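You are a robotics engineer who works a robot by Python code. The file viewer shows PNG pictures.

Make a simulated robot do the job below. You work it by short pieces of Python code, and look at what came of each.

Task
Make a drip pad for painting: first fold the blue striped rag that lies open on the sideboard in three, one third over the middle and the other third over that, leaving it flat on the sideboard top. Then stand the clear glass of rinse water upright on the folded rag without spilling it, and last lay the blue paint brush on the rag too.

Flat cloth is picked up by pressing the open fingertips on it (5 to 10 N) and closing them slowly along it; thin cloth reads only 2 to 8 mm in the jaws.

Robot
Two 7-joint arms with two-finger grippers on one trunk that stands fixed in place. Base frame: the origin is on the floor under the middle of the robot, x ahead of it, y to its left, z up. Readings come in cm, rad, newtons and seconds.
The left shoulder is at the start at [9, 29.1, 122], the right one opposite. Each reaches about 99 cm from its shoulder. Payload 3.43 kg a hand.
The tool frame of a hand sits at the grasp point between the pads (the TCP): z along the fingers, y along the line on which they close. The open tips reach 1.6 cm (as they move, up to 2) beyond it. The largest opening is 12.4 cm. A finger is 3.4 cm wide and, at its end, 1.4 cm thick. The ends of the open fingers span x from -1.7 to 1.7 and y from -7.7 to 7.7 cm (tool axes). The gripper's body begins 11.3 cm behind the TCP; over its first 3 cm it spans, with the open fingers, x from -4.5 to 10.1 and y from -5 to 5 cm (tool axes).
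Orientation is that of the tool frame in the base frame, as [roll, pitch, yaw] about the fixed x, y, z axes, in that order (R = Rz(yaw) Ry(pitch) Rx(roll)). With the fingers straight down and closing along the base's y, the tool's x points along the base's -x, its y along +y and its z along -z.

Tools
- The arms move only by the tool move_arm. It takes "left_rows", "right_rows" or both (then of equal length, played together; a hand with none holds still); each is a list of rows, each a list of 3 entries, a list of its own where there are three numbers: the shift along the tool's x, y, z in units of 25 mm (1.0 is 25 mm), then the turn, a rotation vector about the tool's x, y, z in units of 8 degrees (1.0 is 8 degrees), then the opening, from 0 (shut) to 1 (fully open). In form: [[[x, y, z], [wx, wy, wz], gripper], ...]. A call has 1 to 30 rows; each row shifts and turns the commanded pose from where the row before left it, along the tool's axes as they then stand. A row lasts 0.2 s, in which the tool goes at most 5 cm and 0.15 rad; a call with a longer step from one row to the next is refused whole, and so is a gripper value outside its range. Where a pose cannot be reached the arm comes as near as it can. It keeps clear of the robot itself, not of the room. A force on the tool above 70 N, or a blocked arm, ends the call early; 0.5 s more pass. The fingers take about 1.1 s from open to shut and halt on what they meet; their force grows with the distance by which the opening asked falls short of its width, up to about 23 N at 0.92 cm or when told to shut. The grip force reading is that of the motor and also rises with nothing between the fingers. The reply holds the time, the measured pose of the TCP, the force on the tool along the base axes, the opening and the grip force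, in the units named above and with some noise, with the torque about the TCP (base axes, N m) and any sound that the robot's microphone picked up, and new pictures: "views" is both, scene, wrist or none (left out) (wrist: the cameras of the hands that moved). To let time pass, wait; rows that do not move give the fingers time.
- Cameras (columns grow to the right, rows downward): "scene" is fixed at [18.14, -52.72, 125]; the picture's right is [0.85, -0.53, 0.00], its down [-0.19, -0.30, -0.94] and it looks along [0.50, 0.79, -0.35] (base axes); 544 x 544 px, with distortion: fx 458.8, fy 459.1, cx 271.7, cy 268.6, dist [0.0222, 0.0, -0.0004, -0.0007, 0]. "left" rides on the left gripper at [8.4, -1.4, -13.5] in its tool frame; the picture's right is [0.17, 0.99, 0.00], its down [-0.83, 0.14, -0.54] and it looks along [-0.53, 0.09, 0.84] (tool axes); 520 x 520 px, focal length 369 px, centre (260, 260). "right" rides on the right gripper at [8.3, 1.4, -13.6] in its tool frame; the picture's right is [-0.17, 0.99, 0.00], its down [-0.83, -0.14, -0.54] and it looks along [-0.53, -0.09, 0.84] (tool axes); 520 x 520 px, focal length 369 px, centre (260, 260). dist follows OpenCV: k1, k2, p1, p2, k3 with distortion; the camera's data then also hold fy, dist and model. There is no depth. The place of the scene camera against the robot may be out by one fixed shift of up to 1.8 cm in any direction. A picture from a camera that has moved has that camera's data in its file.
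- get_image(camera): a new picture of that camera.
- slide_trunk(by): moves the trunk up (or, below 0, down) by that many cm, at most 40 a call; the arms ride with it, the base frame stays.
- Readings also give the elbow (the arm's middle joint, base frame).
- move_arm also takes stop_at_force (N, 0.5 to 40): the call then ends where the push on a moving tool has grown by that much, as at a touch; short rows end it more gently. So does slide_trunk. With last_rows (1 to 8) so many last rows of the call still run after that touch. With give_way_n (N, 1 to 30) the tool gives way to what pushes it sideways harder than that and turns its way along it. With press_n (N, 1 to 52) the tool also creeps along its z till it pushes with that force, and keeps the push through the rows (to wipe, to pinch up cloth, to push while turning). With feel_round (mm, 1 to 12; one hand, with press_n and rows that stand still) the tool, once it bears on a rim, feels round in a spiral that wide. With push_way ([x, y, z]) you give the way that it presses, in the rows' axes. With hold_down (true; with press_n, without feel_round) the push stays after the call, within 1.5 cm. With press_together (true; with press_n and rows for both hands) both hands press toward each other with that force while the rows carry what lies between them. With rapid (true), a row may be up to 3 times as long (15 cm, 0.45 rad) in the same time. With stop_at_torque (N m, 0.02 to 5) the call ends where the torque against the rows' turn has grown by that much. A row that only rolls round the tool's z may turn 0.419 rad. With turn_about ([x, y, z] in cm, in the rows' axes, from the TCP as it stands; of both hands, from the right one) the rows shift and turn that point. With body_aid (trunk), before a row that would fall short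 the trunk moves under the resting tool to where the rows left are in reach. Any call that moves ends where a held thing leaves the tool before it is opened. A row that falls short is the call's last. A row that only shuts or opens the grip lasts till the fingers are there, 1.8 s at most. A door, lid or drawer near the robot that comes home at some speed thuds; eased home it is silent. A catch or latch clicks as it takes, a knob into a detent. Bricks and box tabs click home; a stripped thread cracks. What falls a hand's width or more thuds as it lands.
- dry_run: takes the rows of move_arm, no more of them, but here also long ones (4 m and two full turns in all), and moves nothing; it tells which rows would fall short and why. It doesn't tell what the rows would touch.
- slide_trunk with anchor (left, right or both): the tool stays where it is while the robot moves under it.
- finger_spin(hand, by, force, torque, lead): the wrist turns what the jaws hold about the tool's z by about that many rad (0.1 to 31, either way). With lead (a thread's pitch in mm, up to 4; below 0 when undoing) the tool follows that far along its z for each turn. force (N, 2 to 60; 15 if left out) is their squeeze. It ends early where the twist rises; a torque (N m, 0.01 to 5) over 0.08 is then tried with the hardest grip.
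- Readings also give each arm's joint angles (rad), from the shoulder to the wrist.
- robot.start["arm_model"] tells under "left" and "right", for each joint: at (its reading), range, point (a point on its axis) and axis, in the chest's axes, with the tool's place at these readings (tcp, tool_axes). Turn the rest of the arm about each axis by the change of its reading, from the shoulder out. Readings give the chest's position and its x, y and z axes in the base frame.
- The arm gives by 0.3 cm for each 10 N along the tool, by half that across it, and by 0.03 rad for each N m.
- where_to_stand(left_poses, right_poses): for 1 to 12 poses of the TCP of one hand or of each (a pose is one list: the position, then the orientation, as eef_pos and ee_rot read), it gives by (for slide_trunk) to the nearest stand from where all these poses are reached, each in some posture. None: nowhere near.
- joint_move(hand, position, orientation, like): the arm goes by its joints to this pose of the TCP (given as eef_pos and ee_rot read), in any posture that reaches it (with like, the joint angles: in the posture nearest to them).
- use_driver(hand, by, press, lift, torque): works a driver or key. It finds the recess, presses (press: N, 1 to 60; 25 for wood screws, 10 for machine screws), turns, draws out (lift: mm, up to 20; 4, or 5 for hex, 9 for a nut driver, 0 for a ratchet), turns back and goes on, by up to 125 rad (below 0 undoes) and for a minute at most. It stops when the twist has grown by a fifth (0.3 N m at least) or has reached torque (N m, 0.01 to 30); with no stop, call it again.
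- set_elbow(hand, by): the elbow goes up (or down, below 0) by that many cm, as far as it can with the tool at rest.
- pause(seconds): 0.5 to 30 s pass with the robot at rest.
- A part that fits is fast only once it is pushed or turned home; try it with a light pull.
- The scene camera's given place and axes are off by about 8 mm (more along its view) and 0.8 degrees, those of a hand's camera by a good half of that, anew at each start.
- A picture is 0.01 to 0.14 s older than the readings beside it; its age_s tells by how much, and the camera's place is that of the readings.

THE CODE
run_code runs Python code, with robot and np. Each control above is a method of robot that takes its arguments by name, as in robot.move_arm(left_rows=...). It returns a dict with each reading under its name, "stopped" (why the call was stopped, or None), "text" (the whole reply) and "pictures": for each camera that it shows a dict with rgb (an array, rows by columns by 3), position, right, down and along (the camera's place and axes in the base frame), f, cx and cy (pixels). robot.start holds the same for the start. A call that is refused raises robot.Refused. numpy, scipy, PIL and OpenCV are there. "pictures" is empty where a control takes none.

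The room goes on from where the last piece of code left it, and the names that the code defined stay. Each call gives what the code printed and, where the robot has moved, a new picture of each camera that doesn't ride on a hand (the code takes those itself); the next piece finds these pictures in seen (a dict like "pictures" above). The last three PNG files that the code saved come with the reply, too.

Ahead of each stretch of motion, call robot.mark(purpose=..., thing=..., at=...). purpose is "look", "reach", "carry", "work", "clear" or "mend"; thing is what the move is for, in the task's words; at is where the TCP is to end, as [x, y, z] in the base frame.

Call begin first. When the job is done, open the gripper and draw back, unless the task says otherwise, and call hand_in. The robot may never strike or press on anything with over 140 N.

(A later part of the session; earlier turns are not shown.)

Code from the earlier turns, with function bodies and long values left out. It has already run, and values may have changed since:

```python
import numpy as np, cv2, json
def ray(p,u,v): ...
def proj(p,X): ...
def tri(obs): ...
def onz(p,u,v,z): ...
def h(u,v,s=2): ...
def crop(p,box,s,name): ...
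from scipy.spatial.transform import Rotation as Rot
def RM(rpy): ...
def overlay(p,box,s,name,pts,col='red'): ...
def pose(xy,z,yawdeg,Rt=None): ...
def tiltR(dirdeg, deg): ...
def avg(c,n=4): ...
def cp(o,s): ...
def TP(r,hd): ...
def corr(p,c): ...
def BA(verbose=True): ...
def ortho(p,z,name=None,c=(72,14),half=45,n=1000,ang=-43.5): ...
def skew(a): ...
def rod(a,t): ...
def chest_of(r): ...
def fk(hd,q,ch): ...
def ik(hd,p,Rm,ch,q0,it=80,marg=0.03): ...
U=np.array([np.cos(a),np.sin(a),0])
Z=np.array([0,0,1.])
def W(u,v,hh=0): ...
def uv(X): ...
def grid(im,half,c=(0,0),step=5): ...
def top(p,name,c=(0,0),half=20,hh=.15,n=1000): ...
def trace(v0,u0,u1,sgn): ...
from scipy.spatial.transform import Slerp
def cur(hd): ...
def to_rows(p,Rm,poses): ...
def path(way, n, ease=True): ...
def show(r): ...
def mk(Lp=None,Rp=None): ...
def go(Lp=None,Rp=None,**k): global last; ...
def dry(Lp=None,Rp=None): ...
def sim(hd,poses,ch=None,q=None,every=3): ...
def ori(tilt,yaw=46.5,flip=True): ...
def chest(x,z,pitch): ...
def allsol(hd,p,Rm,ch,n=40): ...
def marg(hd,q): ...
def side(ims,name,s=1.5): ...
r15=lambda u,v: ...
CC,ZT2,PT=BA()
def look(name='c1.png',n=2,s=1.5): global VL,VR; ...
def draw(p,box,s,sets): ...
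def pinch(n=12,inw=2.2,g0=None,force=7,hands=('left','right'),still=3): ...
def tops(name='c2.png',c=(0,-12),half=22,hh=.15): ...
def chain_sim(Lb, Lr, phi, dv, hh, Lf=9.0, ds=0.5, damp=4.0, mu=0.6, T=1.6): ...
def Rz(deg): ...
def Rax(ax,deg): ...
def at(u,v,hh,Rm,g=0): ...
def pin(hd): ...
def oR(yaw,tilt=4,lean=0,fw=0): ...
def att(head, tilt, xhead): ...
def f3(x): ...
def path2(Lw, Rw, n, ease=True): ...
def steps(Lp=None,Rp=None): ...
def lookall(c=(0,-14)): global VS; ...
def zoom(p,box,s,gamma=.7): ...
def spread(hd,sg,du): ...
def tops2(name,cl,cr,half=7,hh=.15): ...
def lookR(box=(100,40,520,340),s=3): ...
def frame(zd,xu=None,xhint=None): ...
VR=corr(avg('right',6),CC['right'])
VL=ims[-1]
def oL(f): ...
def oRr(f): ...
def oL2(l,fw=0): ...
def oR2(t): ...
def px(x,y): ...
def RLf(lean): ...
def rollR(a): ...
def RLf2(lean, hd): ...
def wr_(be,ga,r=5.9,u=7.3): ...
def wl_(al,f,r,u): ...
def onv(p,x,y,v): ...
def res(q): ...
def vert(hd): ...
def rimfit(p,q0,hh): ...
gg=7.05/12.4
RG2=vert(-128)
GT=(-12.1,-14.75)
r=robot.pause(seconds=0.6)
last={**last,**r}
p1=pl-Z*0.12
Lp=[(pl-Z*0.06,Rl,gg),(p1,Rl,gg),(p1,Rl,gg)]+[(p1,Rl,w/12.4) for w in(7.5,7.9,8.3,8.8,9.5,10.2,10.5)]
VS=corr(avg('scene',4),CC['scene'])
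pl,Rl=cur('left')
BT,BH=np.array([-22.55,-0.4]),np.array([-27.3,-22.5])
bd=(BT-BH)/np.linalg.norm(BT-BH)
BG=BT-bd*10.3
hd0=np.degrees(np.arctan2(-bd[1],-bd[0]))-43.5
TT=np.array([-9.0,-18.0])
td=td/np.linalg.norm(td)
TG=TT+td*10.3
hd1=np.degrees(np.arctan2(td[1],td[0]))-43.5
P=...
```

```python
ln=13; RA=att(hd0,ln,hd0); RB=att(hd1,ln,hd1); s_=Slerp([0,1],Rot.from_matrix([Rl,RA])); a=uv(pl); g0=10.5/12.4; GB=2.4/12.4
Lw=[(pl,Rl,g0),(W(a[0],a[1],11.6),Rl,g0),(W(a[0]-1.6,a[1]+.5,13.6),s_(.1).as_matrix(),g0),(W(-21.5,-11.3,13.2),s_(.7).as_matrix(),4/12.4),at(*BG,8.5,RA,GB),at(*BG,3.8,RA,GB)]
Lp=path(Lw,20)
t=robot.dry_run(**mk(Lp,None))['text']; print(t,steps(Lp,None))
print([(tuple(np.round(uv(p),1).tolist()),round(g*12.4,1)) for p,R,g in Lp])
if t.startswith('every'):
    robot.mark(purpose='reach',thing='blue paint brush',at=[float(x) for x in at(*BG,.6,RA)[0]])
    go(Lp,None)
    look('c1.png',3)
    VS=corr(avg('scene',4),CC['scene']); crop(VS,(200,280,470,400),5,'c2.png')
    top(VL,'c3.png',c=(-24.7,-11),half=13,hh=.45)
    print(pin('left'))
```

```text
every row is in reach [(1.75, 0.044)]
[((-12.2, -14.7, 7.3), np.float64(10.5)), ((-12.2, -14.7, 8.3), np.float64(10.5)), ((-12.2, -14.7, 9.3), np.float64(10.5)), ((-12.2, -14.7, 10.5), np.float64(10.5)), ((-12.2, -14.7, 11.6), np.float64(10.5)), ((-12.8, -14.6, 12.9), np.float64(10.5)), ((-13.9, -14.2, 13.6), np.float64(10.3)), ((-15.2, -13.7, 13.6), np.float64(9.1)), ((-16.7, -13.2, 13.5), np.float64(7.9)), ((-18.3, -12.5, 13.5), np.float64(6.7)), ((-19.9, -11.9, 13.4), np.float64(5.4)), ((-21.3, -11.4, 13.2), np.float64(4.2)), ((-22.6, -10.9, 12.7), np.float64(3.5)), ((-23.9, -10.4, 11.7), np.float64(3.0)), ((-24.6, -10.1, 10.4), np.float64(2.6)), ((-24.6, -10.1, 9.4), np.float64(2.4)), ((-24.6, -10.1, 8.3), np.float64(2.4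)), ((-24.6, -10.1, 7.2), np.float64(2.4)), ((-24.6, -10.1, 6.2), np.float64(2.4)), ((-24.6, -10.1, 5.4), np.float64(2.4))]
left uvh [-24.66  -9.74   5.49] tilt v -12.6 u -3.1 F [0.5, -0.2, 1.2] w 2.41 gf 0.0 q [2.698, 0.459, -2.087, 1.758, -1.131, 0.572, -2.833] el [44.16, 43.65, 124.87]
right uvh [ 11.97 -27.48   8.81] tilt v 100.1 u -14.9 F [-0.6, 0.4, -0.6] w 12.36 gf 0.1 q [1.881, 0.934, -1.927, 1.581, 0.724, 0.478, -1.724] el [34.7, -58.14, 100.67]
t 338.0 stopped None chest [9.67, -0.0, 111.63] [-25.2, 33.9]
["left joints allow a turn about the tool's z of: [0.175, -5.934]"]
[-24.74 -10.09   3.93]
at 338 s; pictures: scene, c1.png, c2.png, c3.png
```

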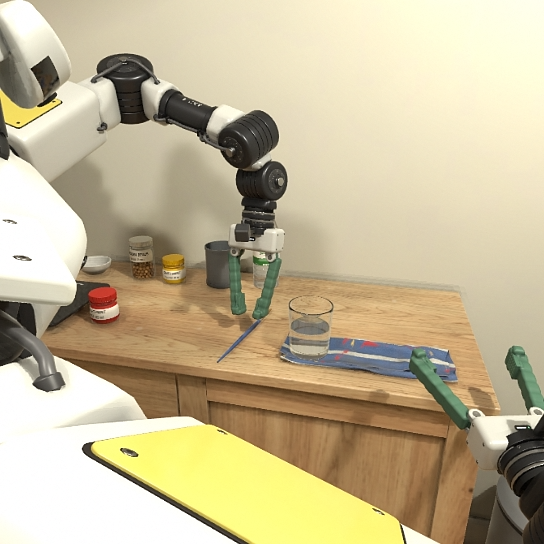

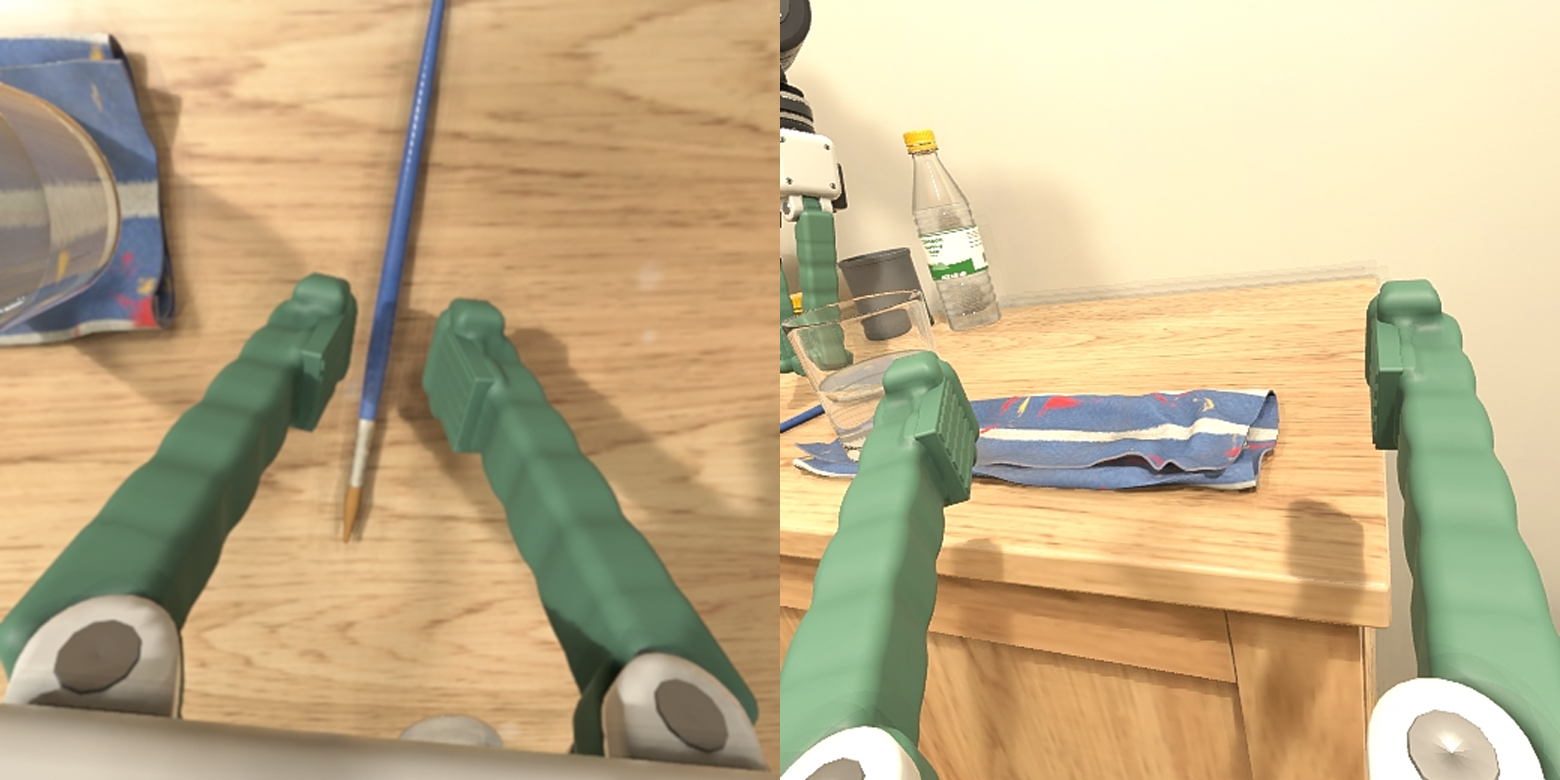

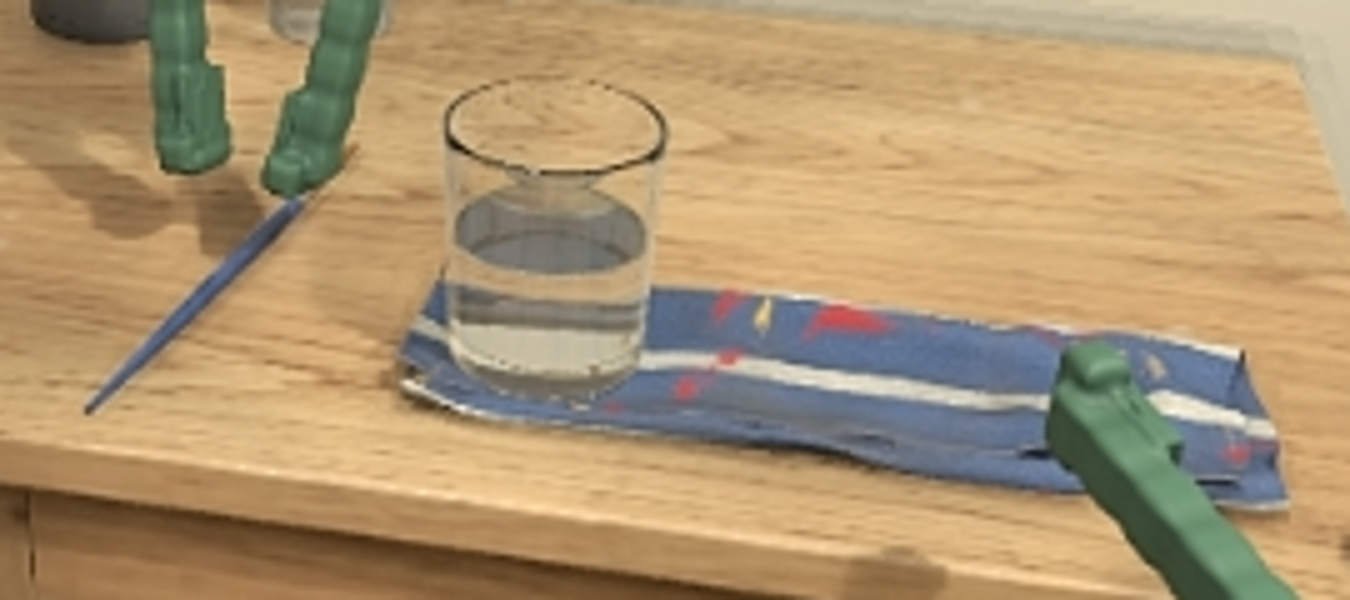

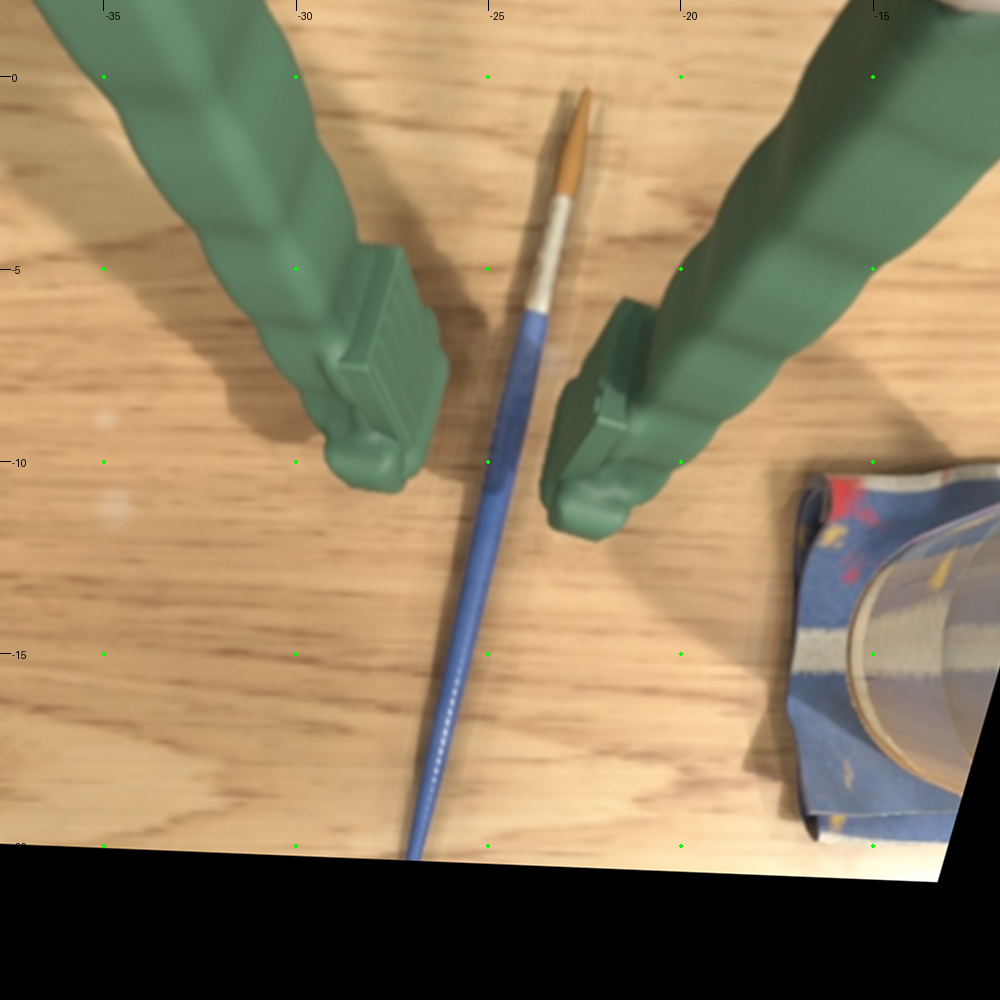

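```python
BG=np.array([-24.63,-10.3])
Lp=[at(*BG,hh,RA,GB) for hh in(3.2,2.5,1.9,1.4,1.1,.92,.8,.7,.6,.5,.4,.3)]
robot.mark(purpose='reach',thing='blue paint brush',at=[float(x) for x in at(*BG,.6,RA)[0]])
r=go(Lp,None,stop_at_force=2.5)
print(pin('left'))
look('c1.png',2); top(VL,'c3.png',c=(-24.7,-11),half=7,hh=.45)
```

```text
left uvh [-24.54 -10.2    2.17] tilt v -12.4 u -2.4 F [-0.3, -0.7, 0.0] w 2.41 gf 0.1 q [2.635, 0.459, -2.093, 1.766, -1.094, 0.501, -2.812] el [44.83, 43.81, 122.66]
right uvh [ 11.96 -27.46   8.82] tilt v 100.1 u -14.9 F [0.2, 0.2, 0.3] w 12.36 gf 0.0 q [1.881, 0.934, -1.927, 1.583, 0.724, 0.478, -1.724] el [34.7, -58.14, 100.67]
t 340.7 stopped stopped in row 10 (left hand): the force on the tool changed by as much as was asked; the commanded pose now lies on the row's line, as far along as the tool got chest [9.67, 0.02, 111.62] [-25.2, 33.8]
["left joints allow a turn about the tool's z of: [0.175, -5.76]", "stopped in row 10 (left hand): the force on the tool changed by as much as was asked; the commanded pose now lies on the row's line, as far along as the tool got"]
[-24.6  -10.55   0.61]
at 341 s; pictures: scene, c1.png, c3.png
```

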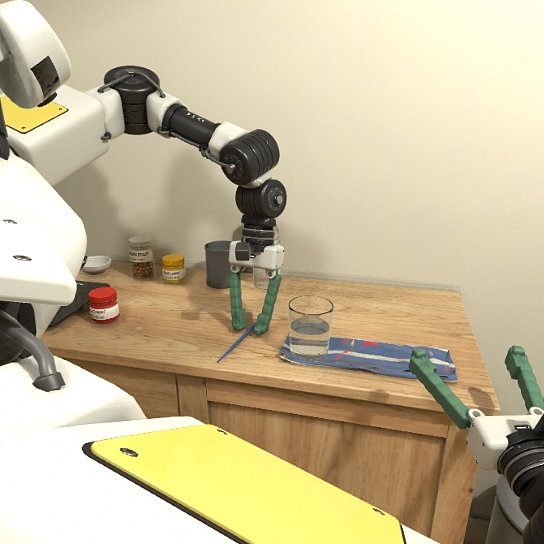

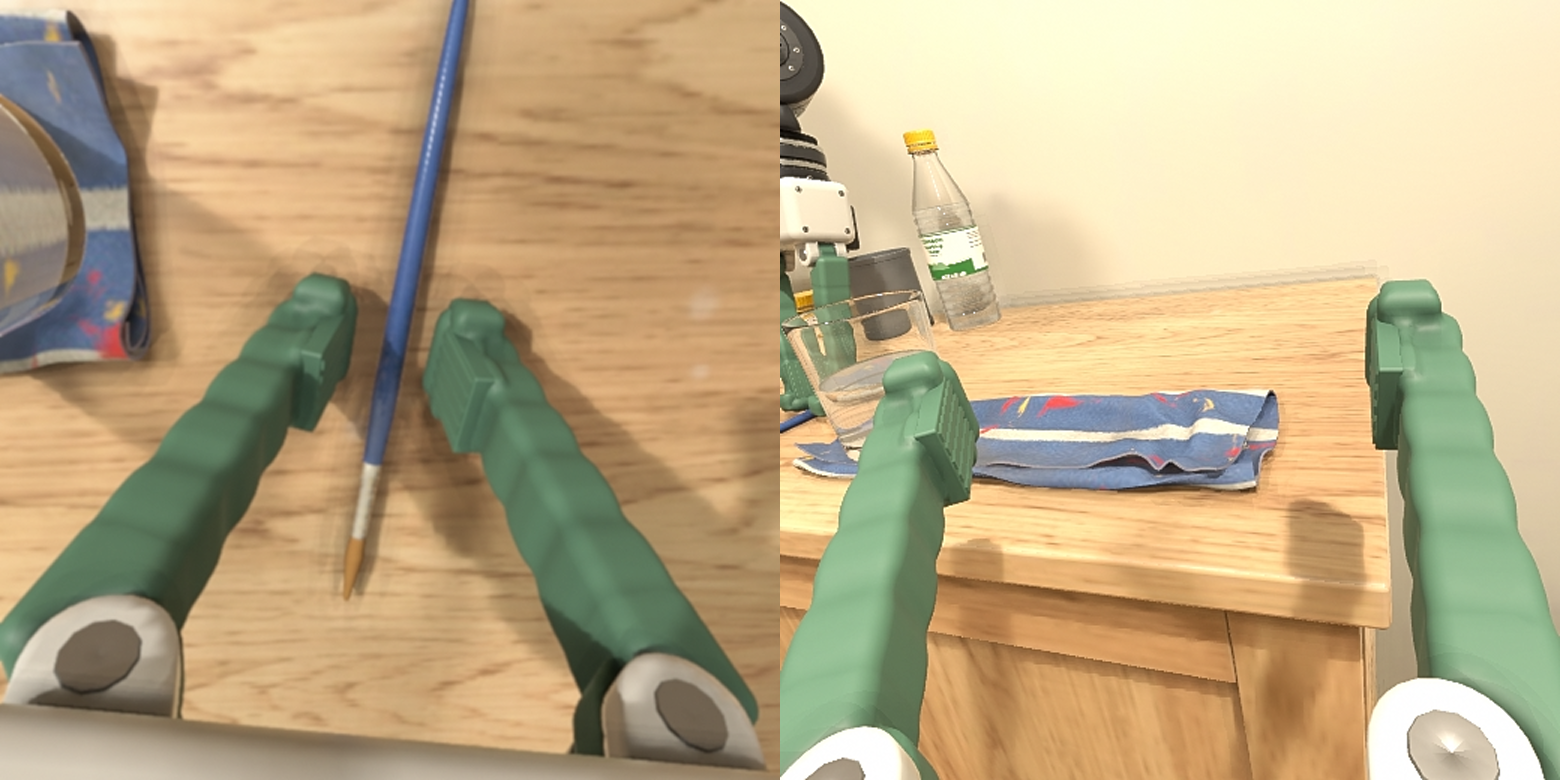

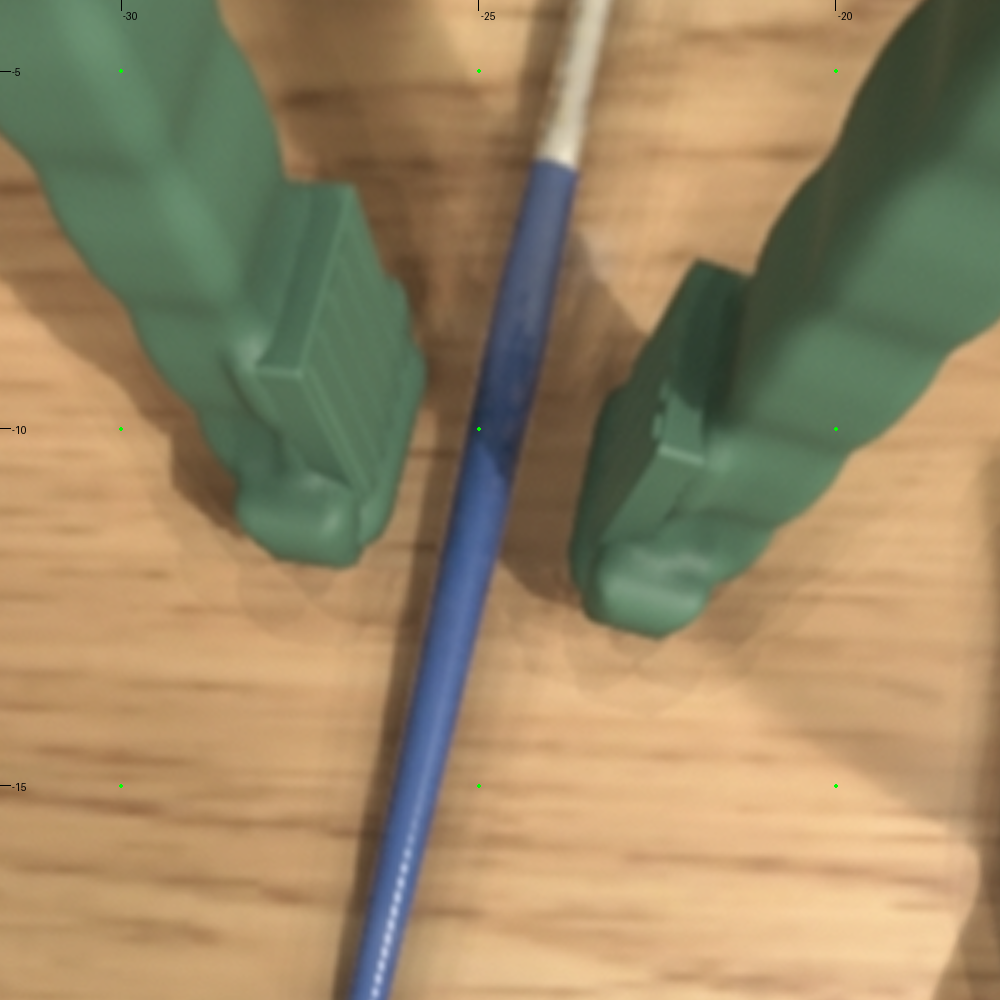

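```python
pl,Rl=cur('left'); gb=0.15/12.4
tgt=pl-U*0.15-Z*0.1
ws=[1.9,1.5,1.1,.8,.5,.15,.15]
Lp=[(pl+(tgt-pl)*min(1,(i+1)/3),Rl,w/12.4) for i,w in enumerate(ws)]
go(Lp,None)
look('c1.png',2); top(VL,'c3.png',c=(-24.7,-11),half=12,hh=.45); print(pin('left'))
```

```text
left uvh [-24.57 -10.26   2.07] tilt v -12.5 u -2.4 F [-0.4, -0.1, -0.8] w 0.84 gf 17.1 q [2.632, 0.463, -2.091, 1.772, -1.094, 0.496, -2.801] el [44.56, 44.12, 122.48]
right uvh [ 11.97 -27.46   8.83] tilt v 100.1 u -14.9 F [0.4, 0.6, 0.7] w 12.36 gf 0.0 q [1.881, 0.934, -1.927, 1.583, 0.724, 0.478, -1.724] el [34.7, -58.14, 100.67]
t 342.9 stopped None chest [9.68, 0.01, 111.62] [-25.2, 33.8]
["left joints allow a turn about the tool's z of: [0.175, -5.76]"]
[-24.63 -10.6    0.51]
at 343 s; pictures: scene, c1.png, c3.png
```

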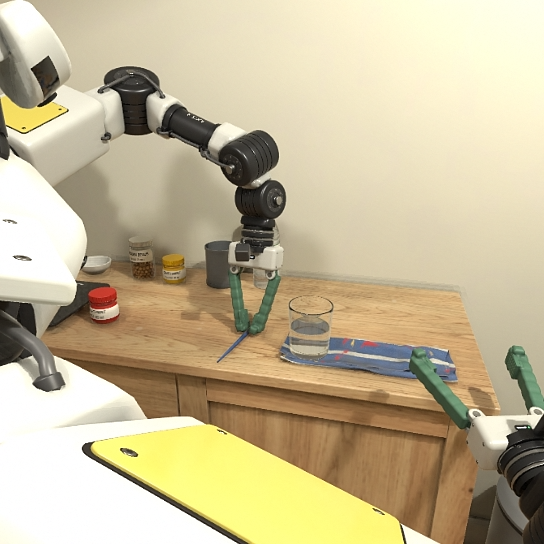

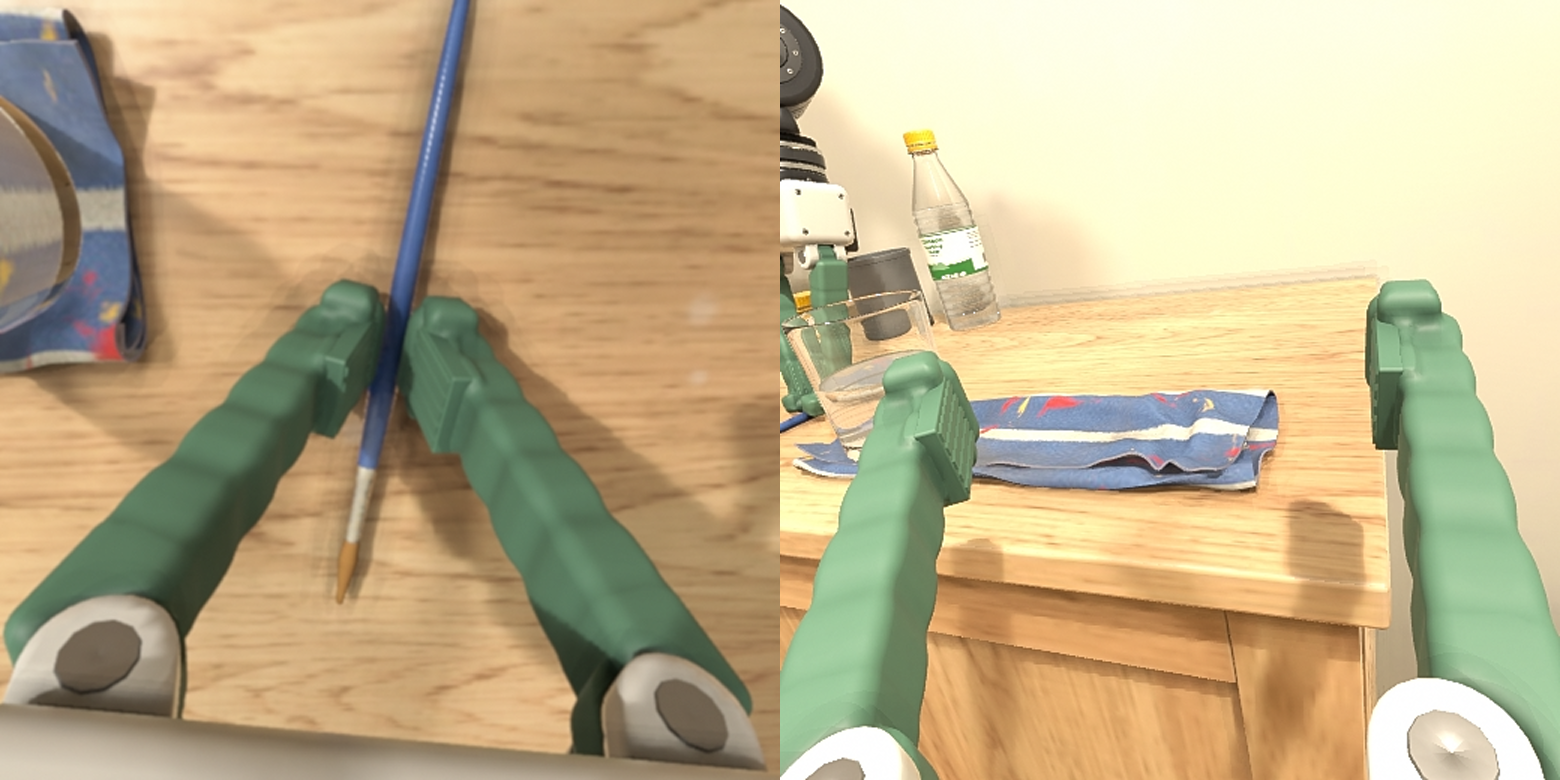

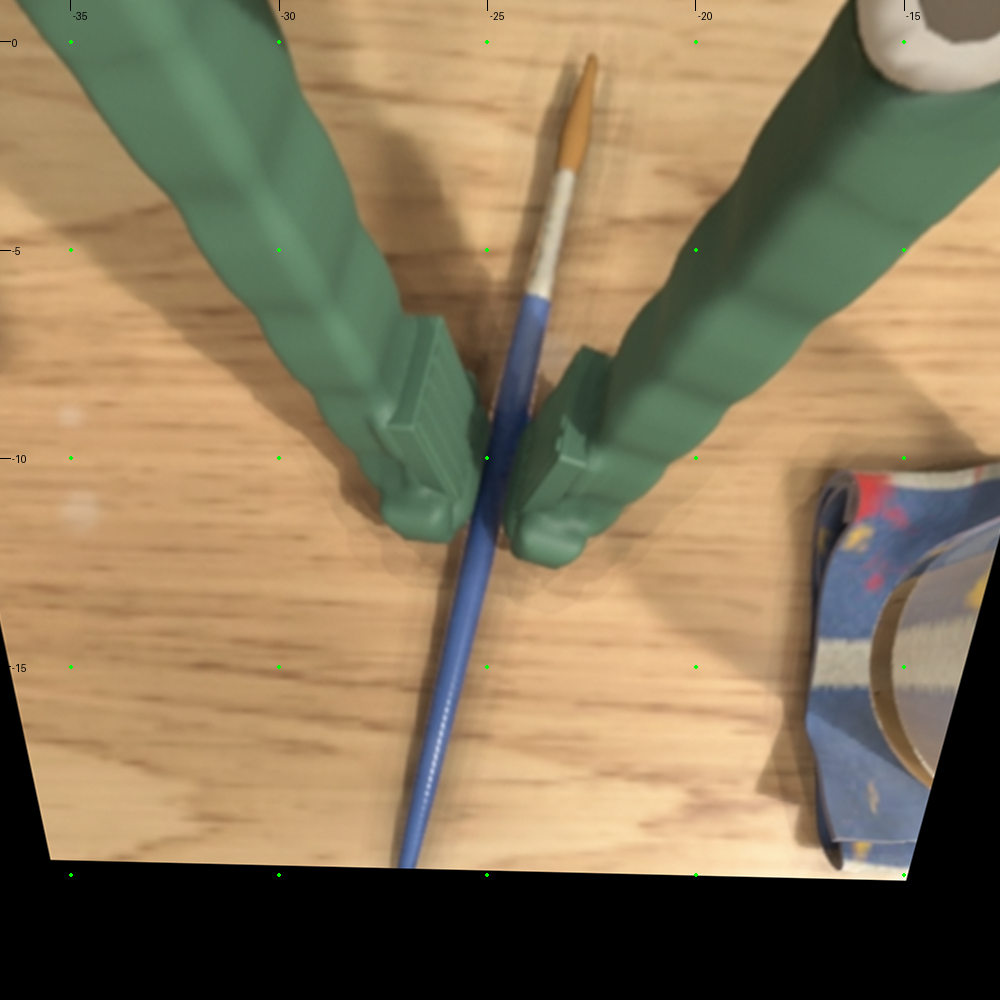

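```python
pl,Rl=cur('left'); P0=pin('left')
tipT=Rl.T@(W(-22.45,-0.3,.4)-pl); endT=Rl.T@(W(-27.45,-22.5,.3)-pl)
TT=np.array([-8.9,-18.0]); td=np.array([22,5.6]); td/=np.linalg.norm(td); TG=TT+td*10.5; hd1=np.degrees(np.arctan2(td[1],td[0]))-43.5
RB=att(hd1,14.5,hd1); s_=Slerp([0,1],Rot.from_matrix([Rl,RB])); S_=lambda f:s_(f).as_matrix()
Lw=[(pl,Rl,gb),at(-24.5,-10.4,5,S_(.02),gb),at(-22,-9,10.8,S_(.17),gb),at(-14,-8.3,12.3,S_(.48),gb),at(-4,-10.5,12.2,S_(.8),gb),at(TG[0]+1.6,TG[1]+1.0,9,S_(.98),gb),at(TG[0]+1.4,TG[1]+.1,5.5,RB,gb),at(TG[0]+.5,TG[1],3.2,RB,gb)]
Lp=path(Lw,30)
def clear(p,Rm):
    pts=np.array([uv(p+Rm@(tipT+(endT-tipT)*f)) for f in np.linspace(0,1,40)])
    dr=np.hypot(pts[:,0]+12.3,pts[:,1]+14.95)-(3.55+.45*np.clip(pts[:,2],0,9.3)/9.3); dz=pts[:,2]-9.3
    return np.where((dr>0)&(dz>0),np.hypot(dr,dz),np.maximum(dr,dz)).min()
print(np.round([clear(p,R) for p,R,g in Lp],1))
p,R,_=at(*TG,1.4,RB); print(uv(p+R@tipT),uv(p+R@endT),clear(p,R))
t=robot.dry_run(**mk(Lp,None))['text']; print(t,steps(Lp,None))
```

```text
[9.5 9.3 9.2 8.7 7.9 6.7 5.6 4.4 3.1 2.3 2.5 2.7 2.8 2.9 2.9 3.2 3.6 3.9
 4.  3.7 3.2 2.6 1.9 1.2 0.3 1.  1.5 1.7 1.6 1.2]
[ -8.94 -17.94   0.96] [ 13.21 -12.75   1.57] 0.9026868936155017
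every row is in reach [(2.16, 0.096)]
at 343 s; pictures: scene
```

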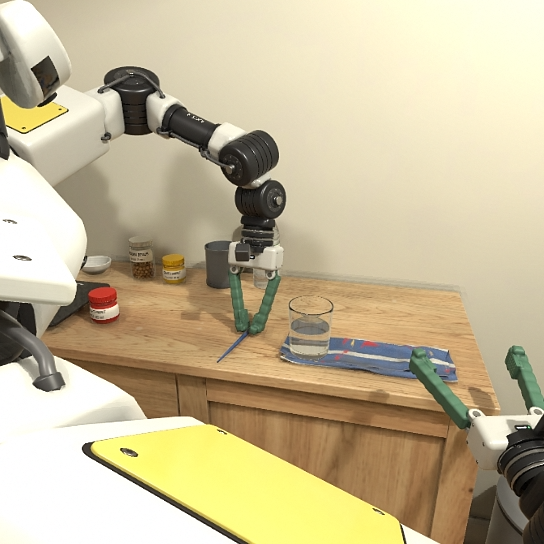

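```python
Lw=[(pl,Rl,gb),at(-24.5,-10.4,5,S_(.02),gb),at(-22.3,-9,11,S_(.17),gb),at(-14,-8.6,12.4,S_(.5),gb),at(-3,-11.5,12.4,S_(.86),gb),at(TG[0]+1.7,TG[1]+.3,11.0,RB,gb),at(TG[0]+2.0,TG[1],7,RB,gb),at(TG[0]+.6,TG[1],3.2,RB,gb)]
Lp=path(Lw,30)
cl=[clear(p,R) for p,R,g in Lp]; print(np.round(cl,1))
t=robot.dry_run(**mk(Lp,None))['text']; print(t,steps(Lp,None))
if t.startswith('every') and min(cl)>1.1:
    robot.mark(purpose='carry',thing='blue paint brush',at=[float(x) for x in at(*TG,1.4,RB)[0]])
    go(Lp,None)
    look('c1.png',2)
    VS=corr(avg('scene',4),CC['scene']); crop(VS,(270,285,470,400),7,'c2.png')
    top(VL,'c3.png',c=(0,-15),half=15,hh=.8); print(pin('left'))
```

```text
[9.5 9.3 9.1 8.6 7.8 6.7 5.6 4.4 3.2 2.5 2.7 2.8 2.9 3.  3.  3.3 3.6 3.7
 3.6 3.3 2.9 2.7 2.5 2.  2.  2.  2.2 2.2 1.8 1.3]
every row is in reach [(2.47, 0.1)]
left uvh [  1.11 -15.56   5.04] tilt v 3.3 u 14.1 F [-0.3, -0.9, 0.1] w 0.82 gf 17.3 q [2.503, -0.061, -1.874, 1.155, -1.187, 0.213, -0.817] el [48.49, 23.59, 119.29]
right uvh [ 11.97 -27.46   8.83] tilt v 100.1 u -14.8 F [0.3, -0.1, 0.5] w 12.36 gf 0.1 q [1.885, 0.937, -1.925, 1.587, 0.721, 0.476, -1.726] el [34.45, -58.2, 100.34]
t 349.6 stopped None chest [9.65, -0.04, 111.28] [-25.2, 33.8]
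["left joints allow a turn about the tool's z of: [0.524, -4.014]"]
[  1.5  -15.46   3.49]
at 350 s; pictures: scene, c1.png, c2.png, c3.png
```

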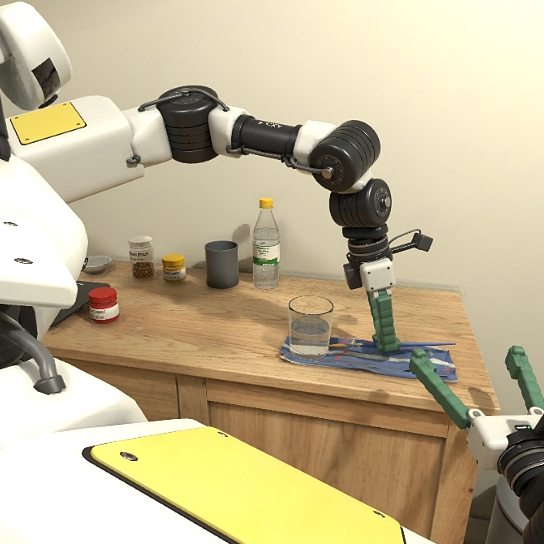

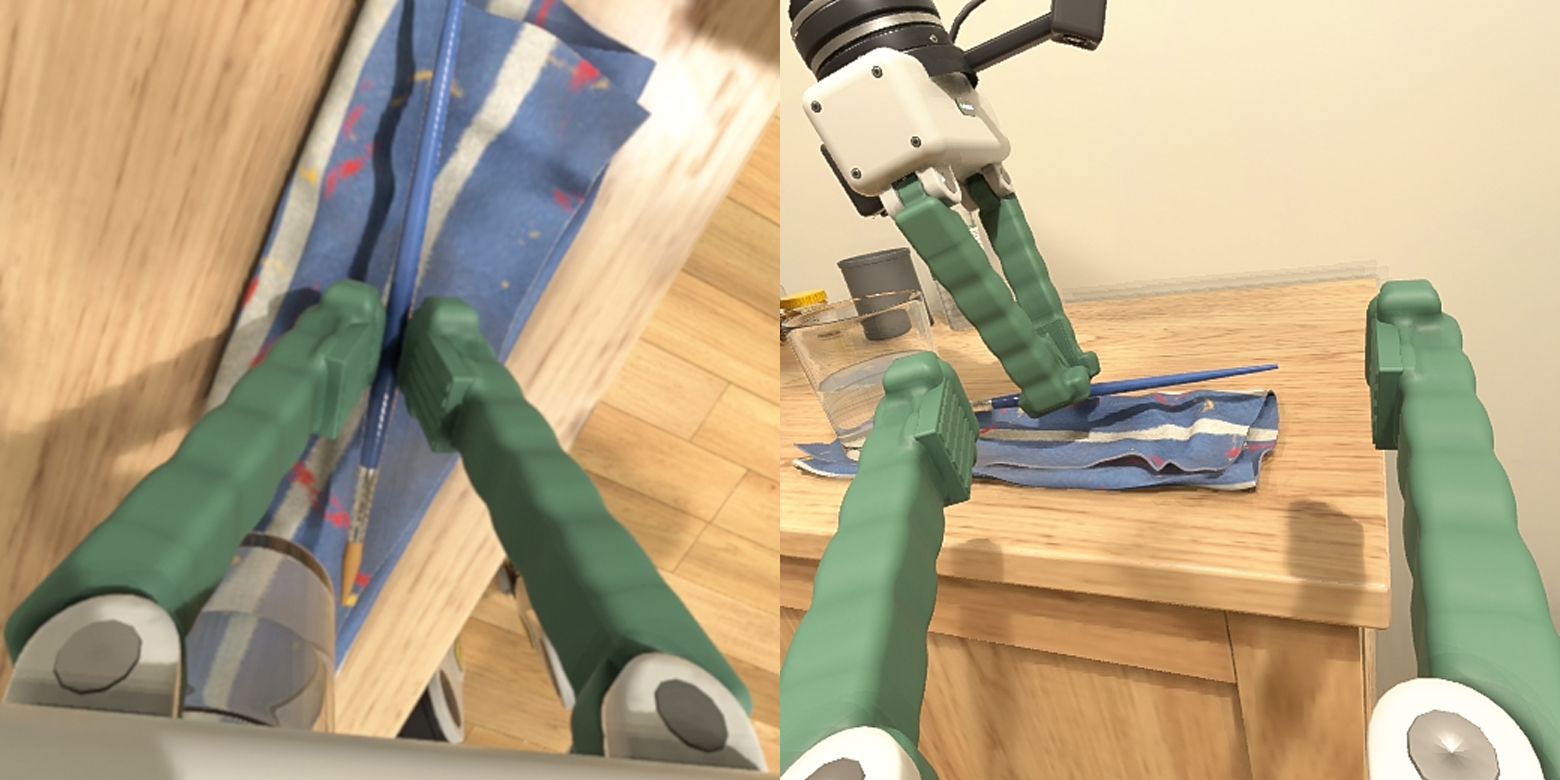

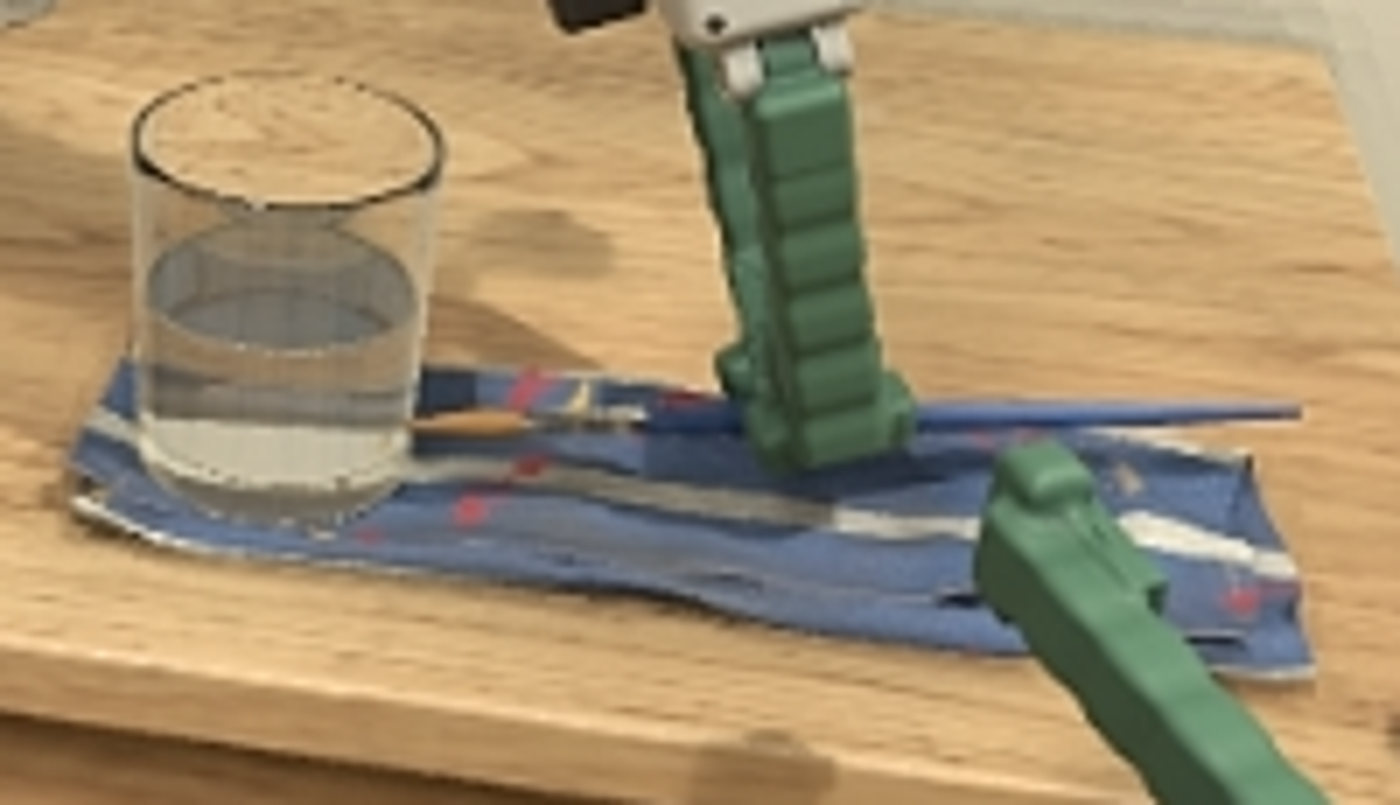

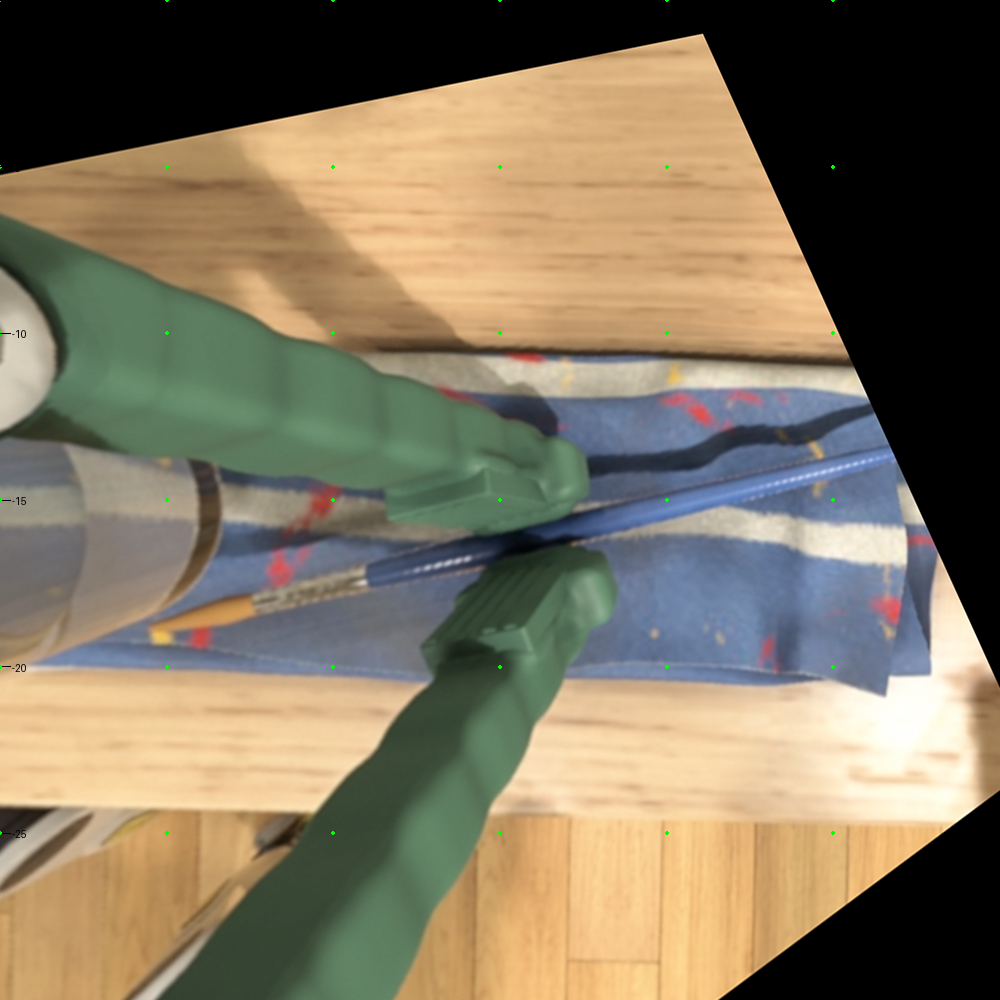

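```python
TG2=np.array([1.3,-15.4])
Lp=[at(*TG2,hh,RB,gb) for hh in(3.0,2.5,2.05,1.7,1.45,1.3,1.2)]
robot.mark(purpose='carry',thing='blue paint brush',at=[float(x) for x in Lp[-1][0]])
go(Lp,None,stop_at_force=2.5); print(pin('left'))
look('c1.png',2)
VS=corr(avg('scene',4),CC['scene']); crop(VS,(270,285,470,400),7,'c2.png')
crop(VR,(100,210,350,340),6,'c3.png')
```

```text
left uvh [  1.22 -15.49   2.5 ] tilt v 3.3 u 13.9 F [-0.1, -0.1, -1.3] w 0.82 gf 18.0 q [2.464, -0.063, -1.89, 1.15, -1.162, 0.183, -0.82] el [48.52, 23.67, 117.95]
right uvh [ 11.97 -27.46   8.83] tilt v 100.1 u -14.7 F [0.1, 0.1, -0.2] w 12.36 gf 0.0 q [1.885, 0.937, -1.925, 1.587, 0.721, 0.476, -1.726] el [34.45, -58.2, 100.34]
t 351.4 stopped None chest [9.65, -0.04, 111.28] [-25.2, 33.8]
["left joints allow a turn about the tool's z of: [0.349, -4.014]"]
[  1.61 -15.4    0.95]
at 351 s; pictures: scene, c1.png, c2.png, c3.png
```

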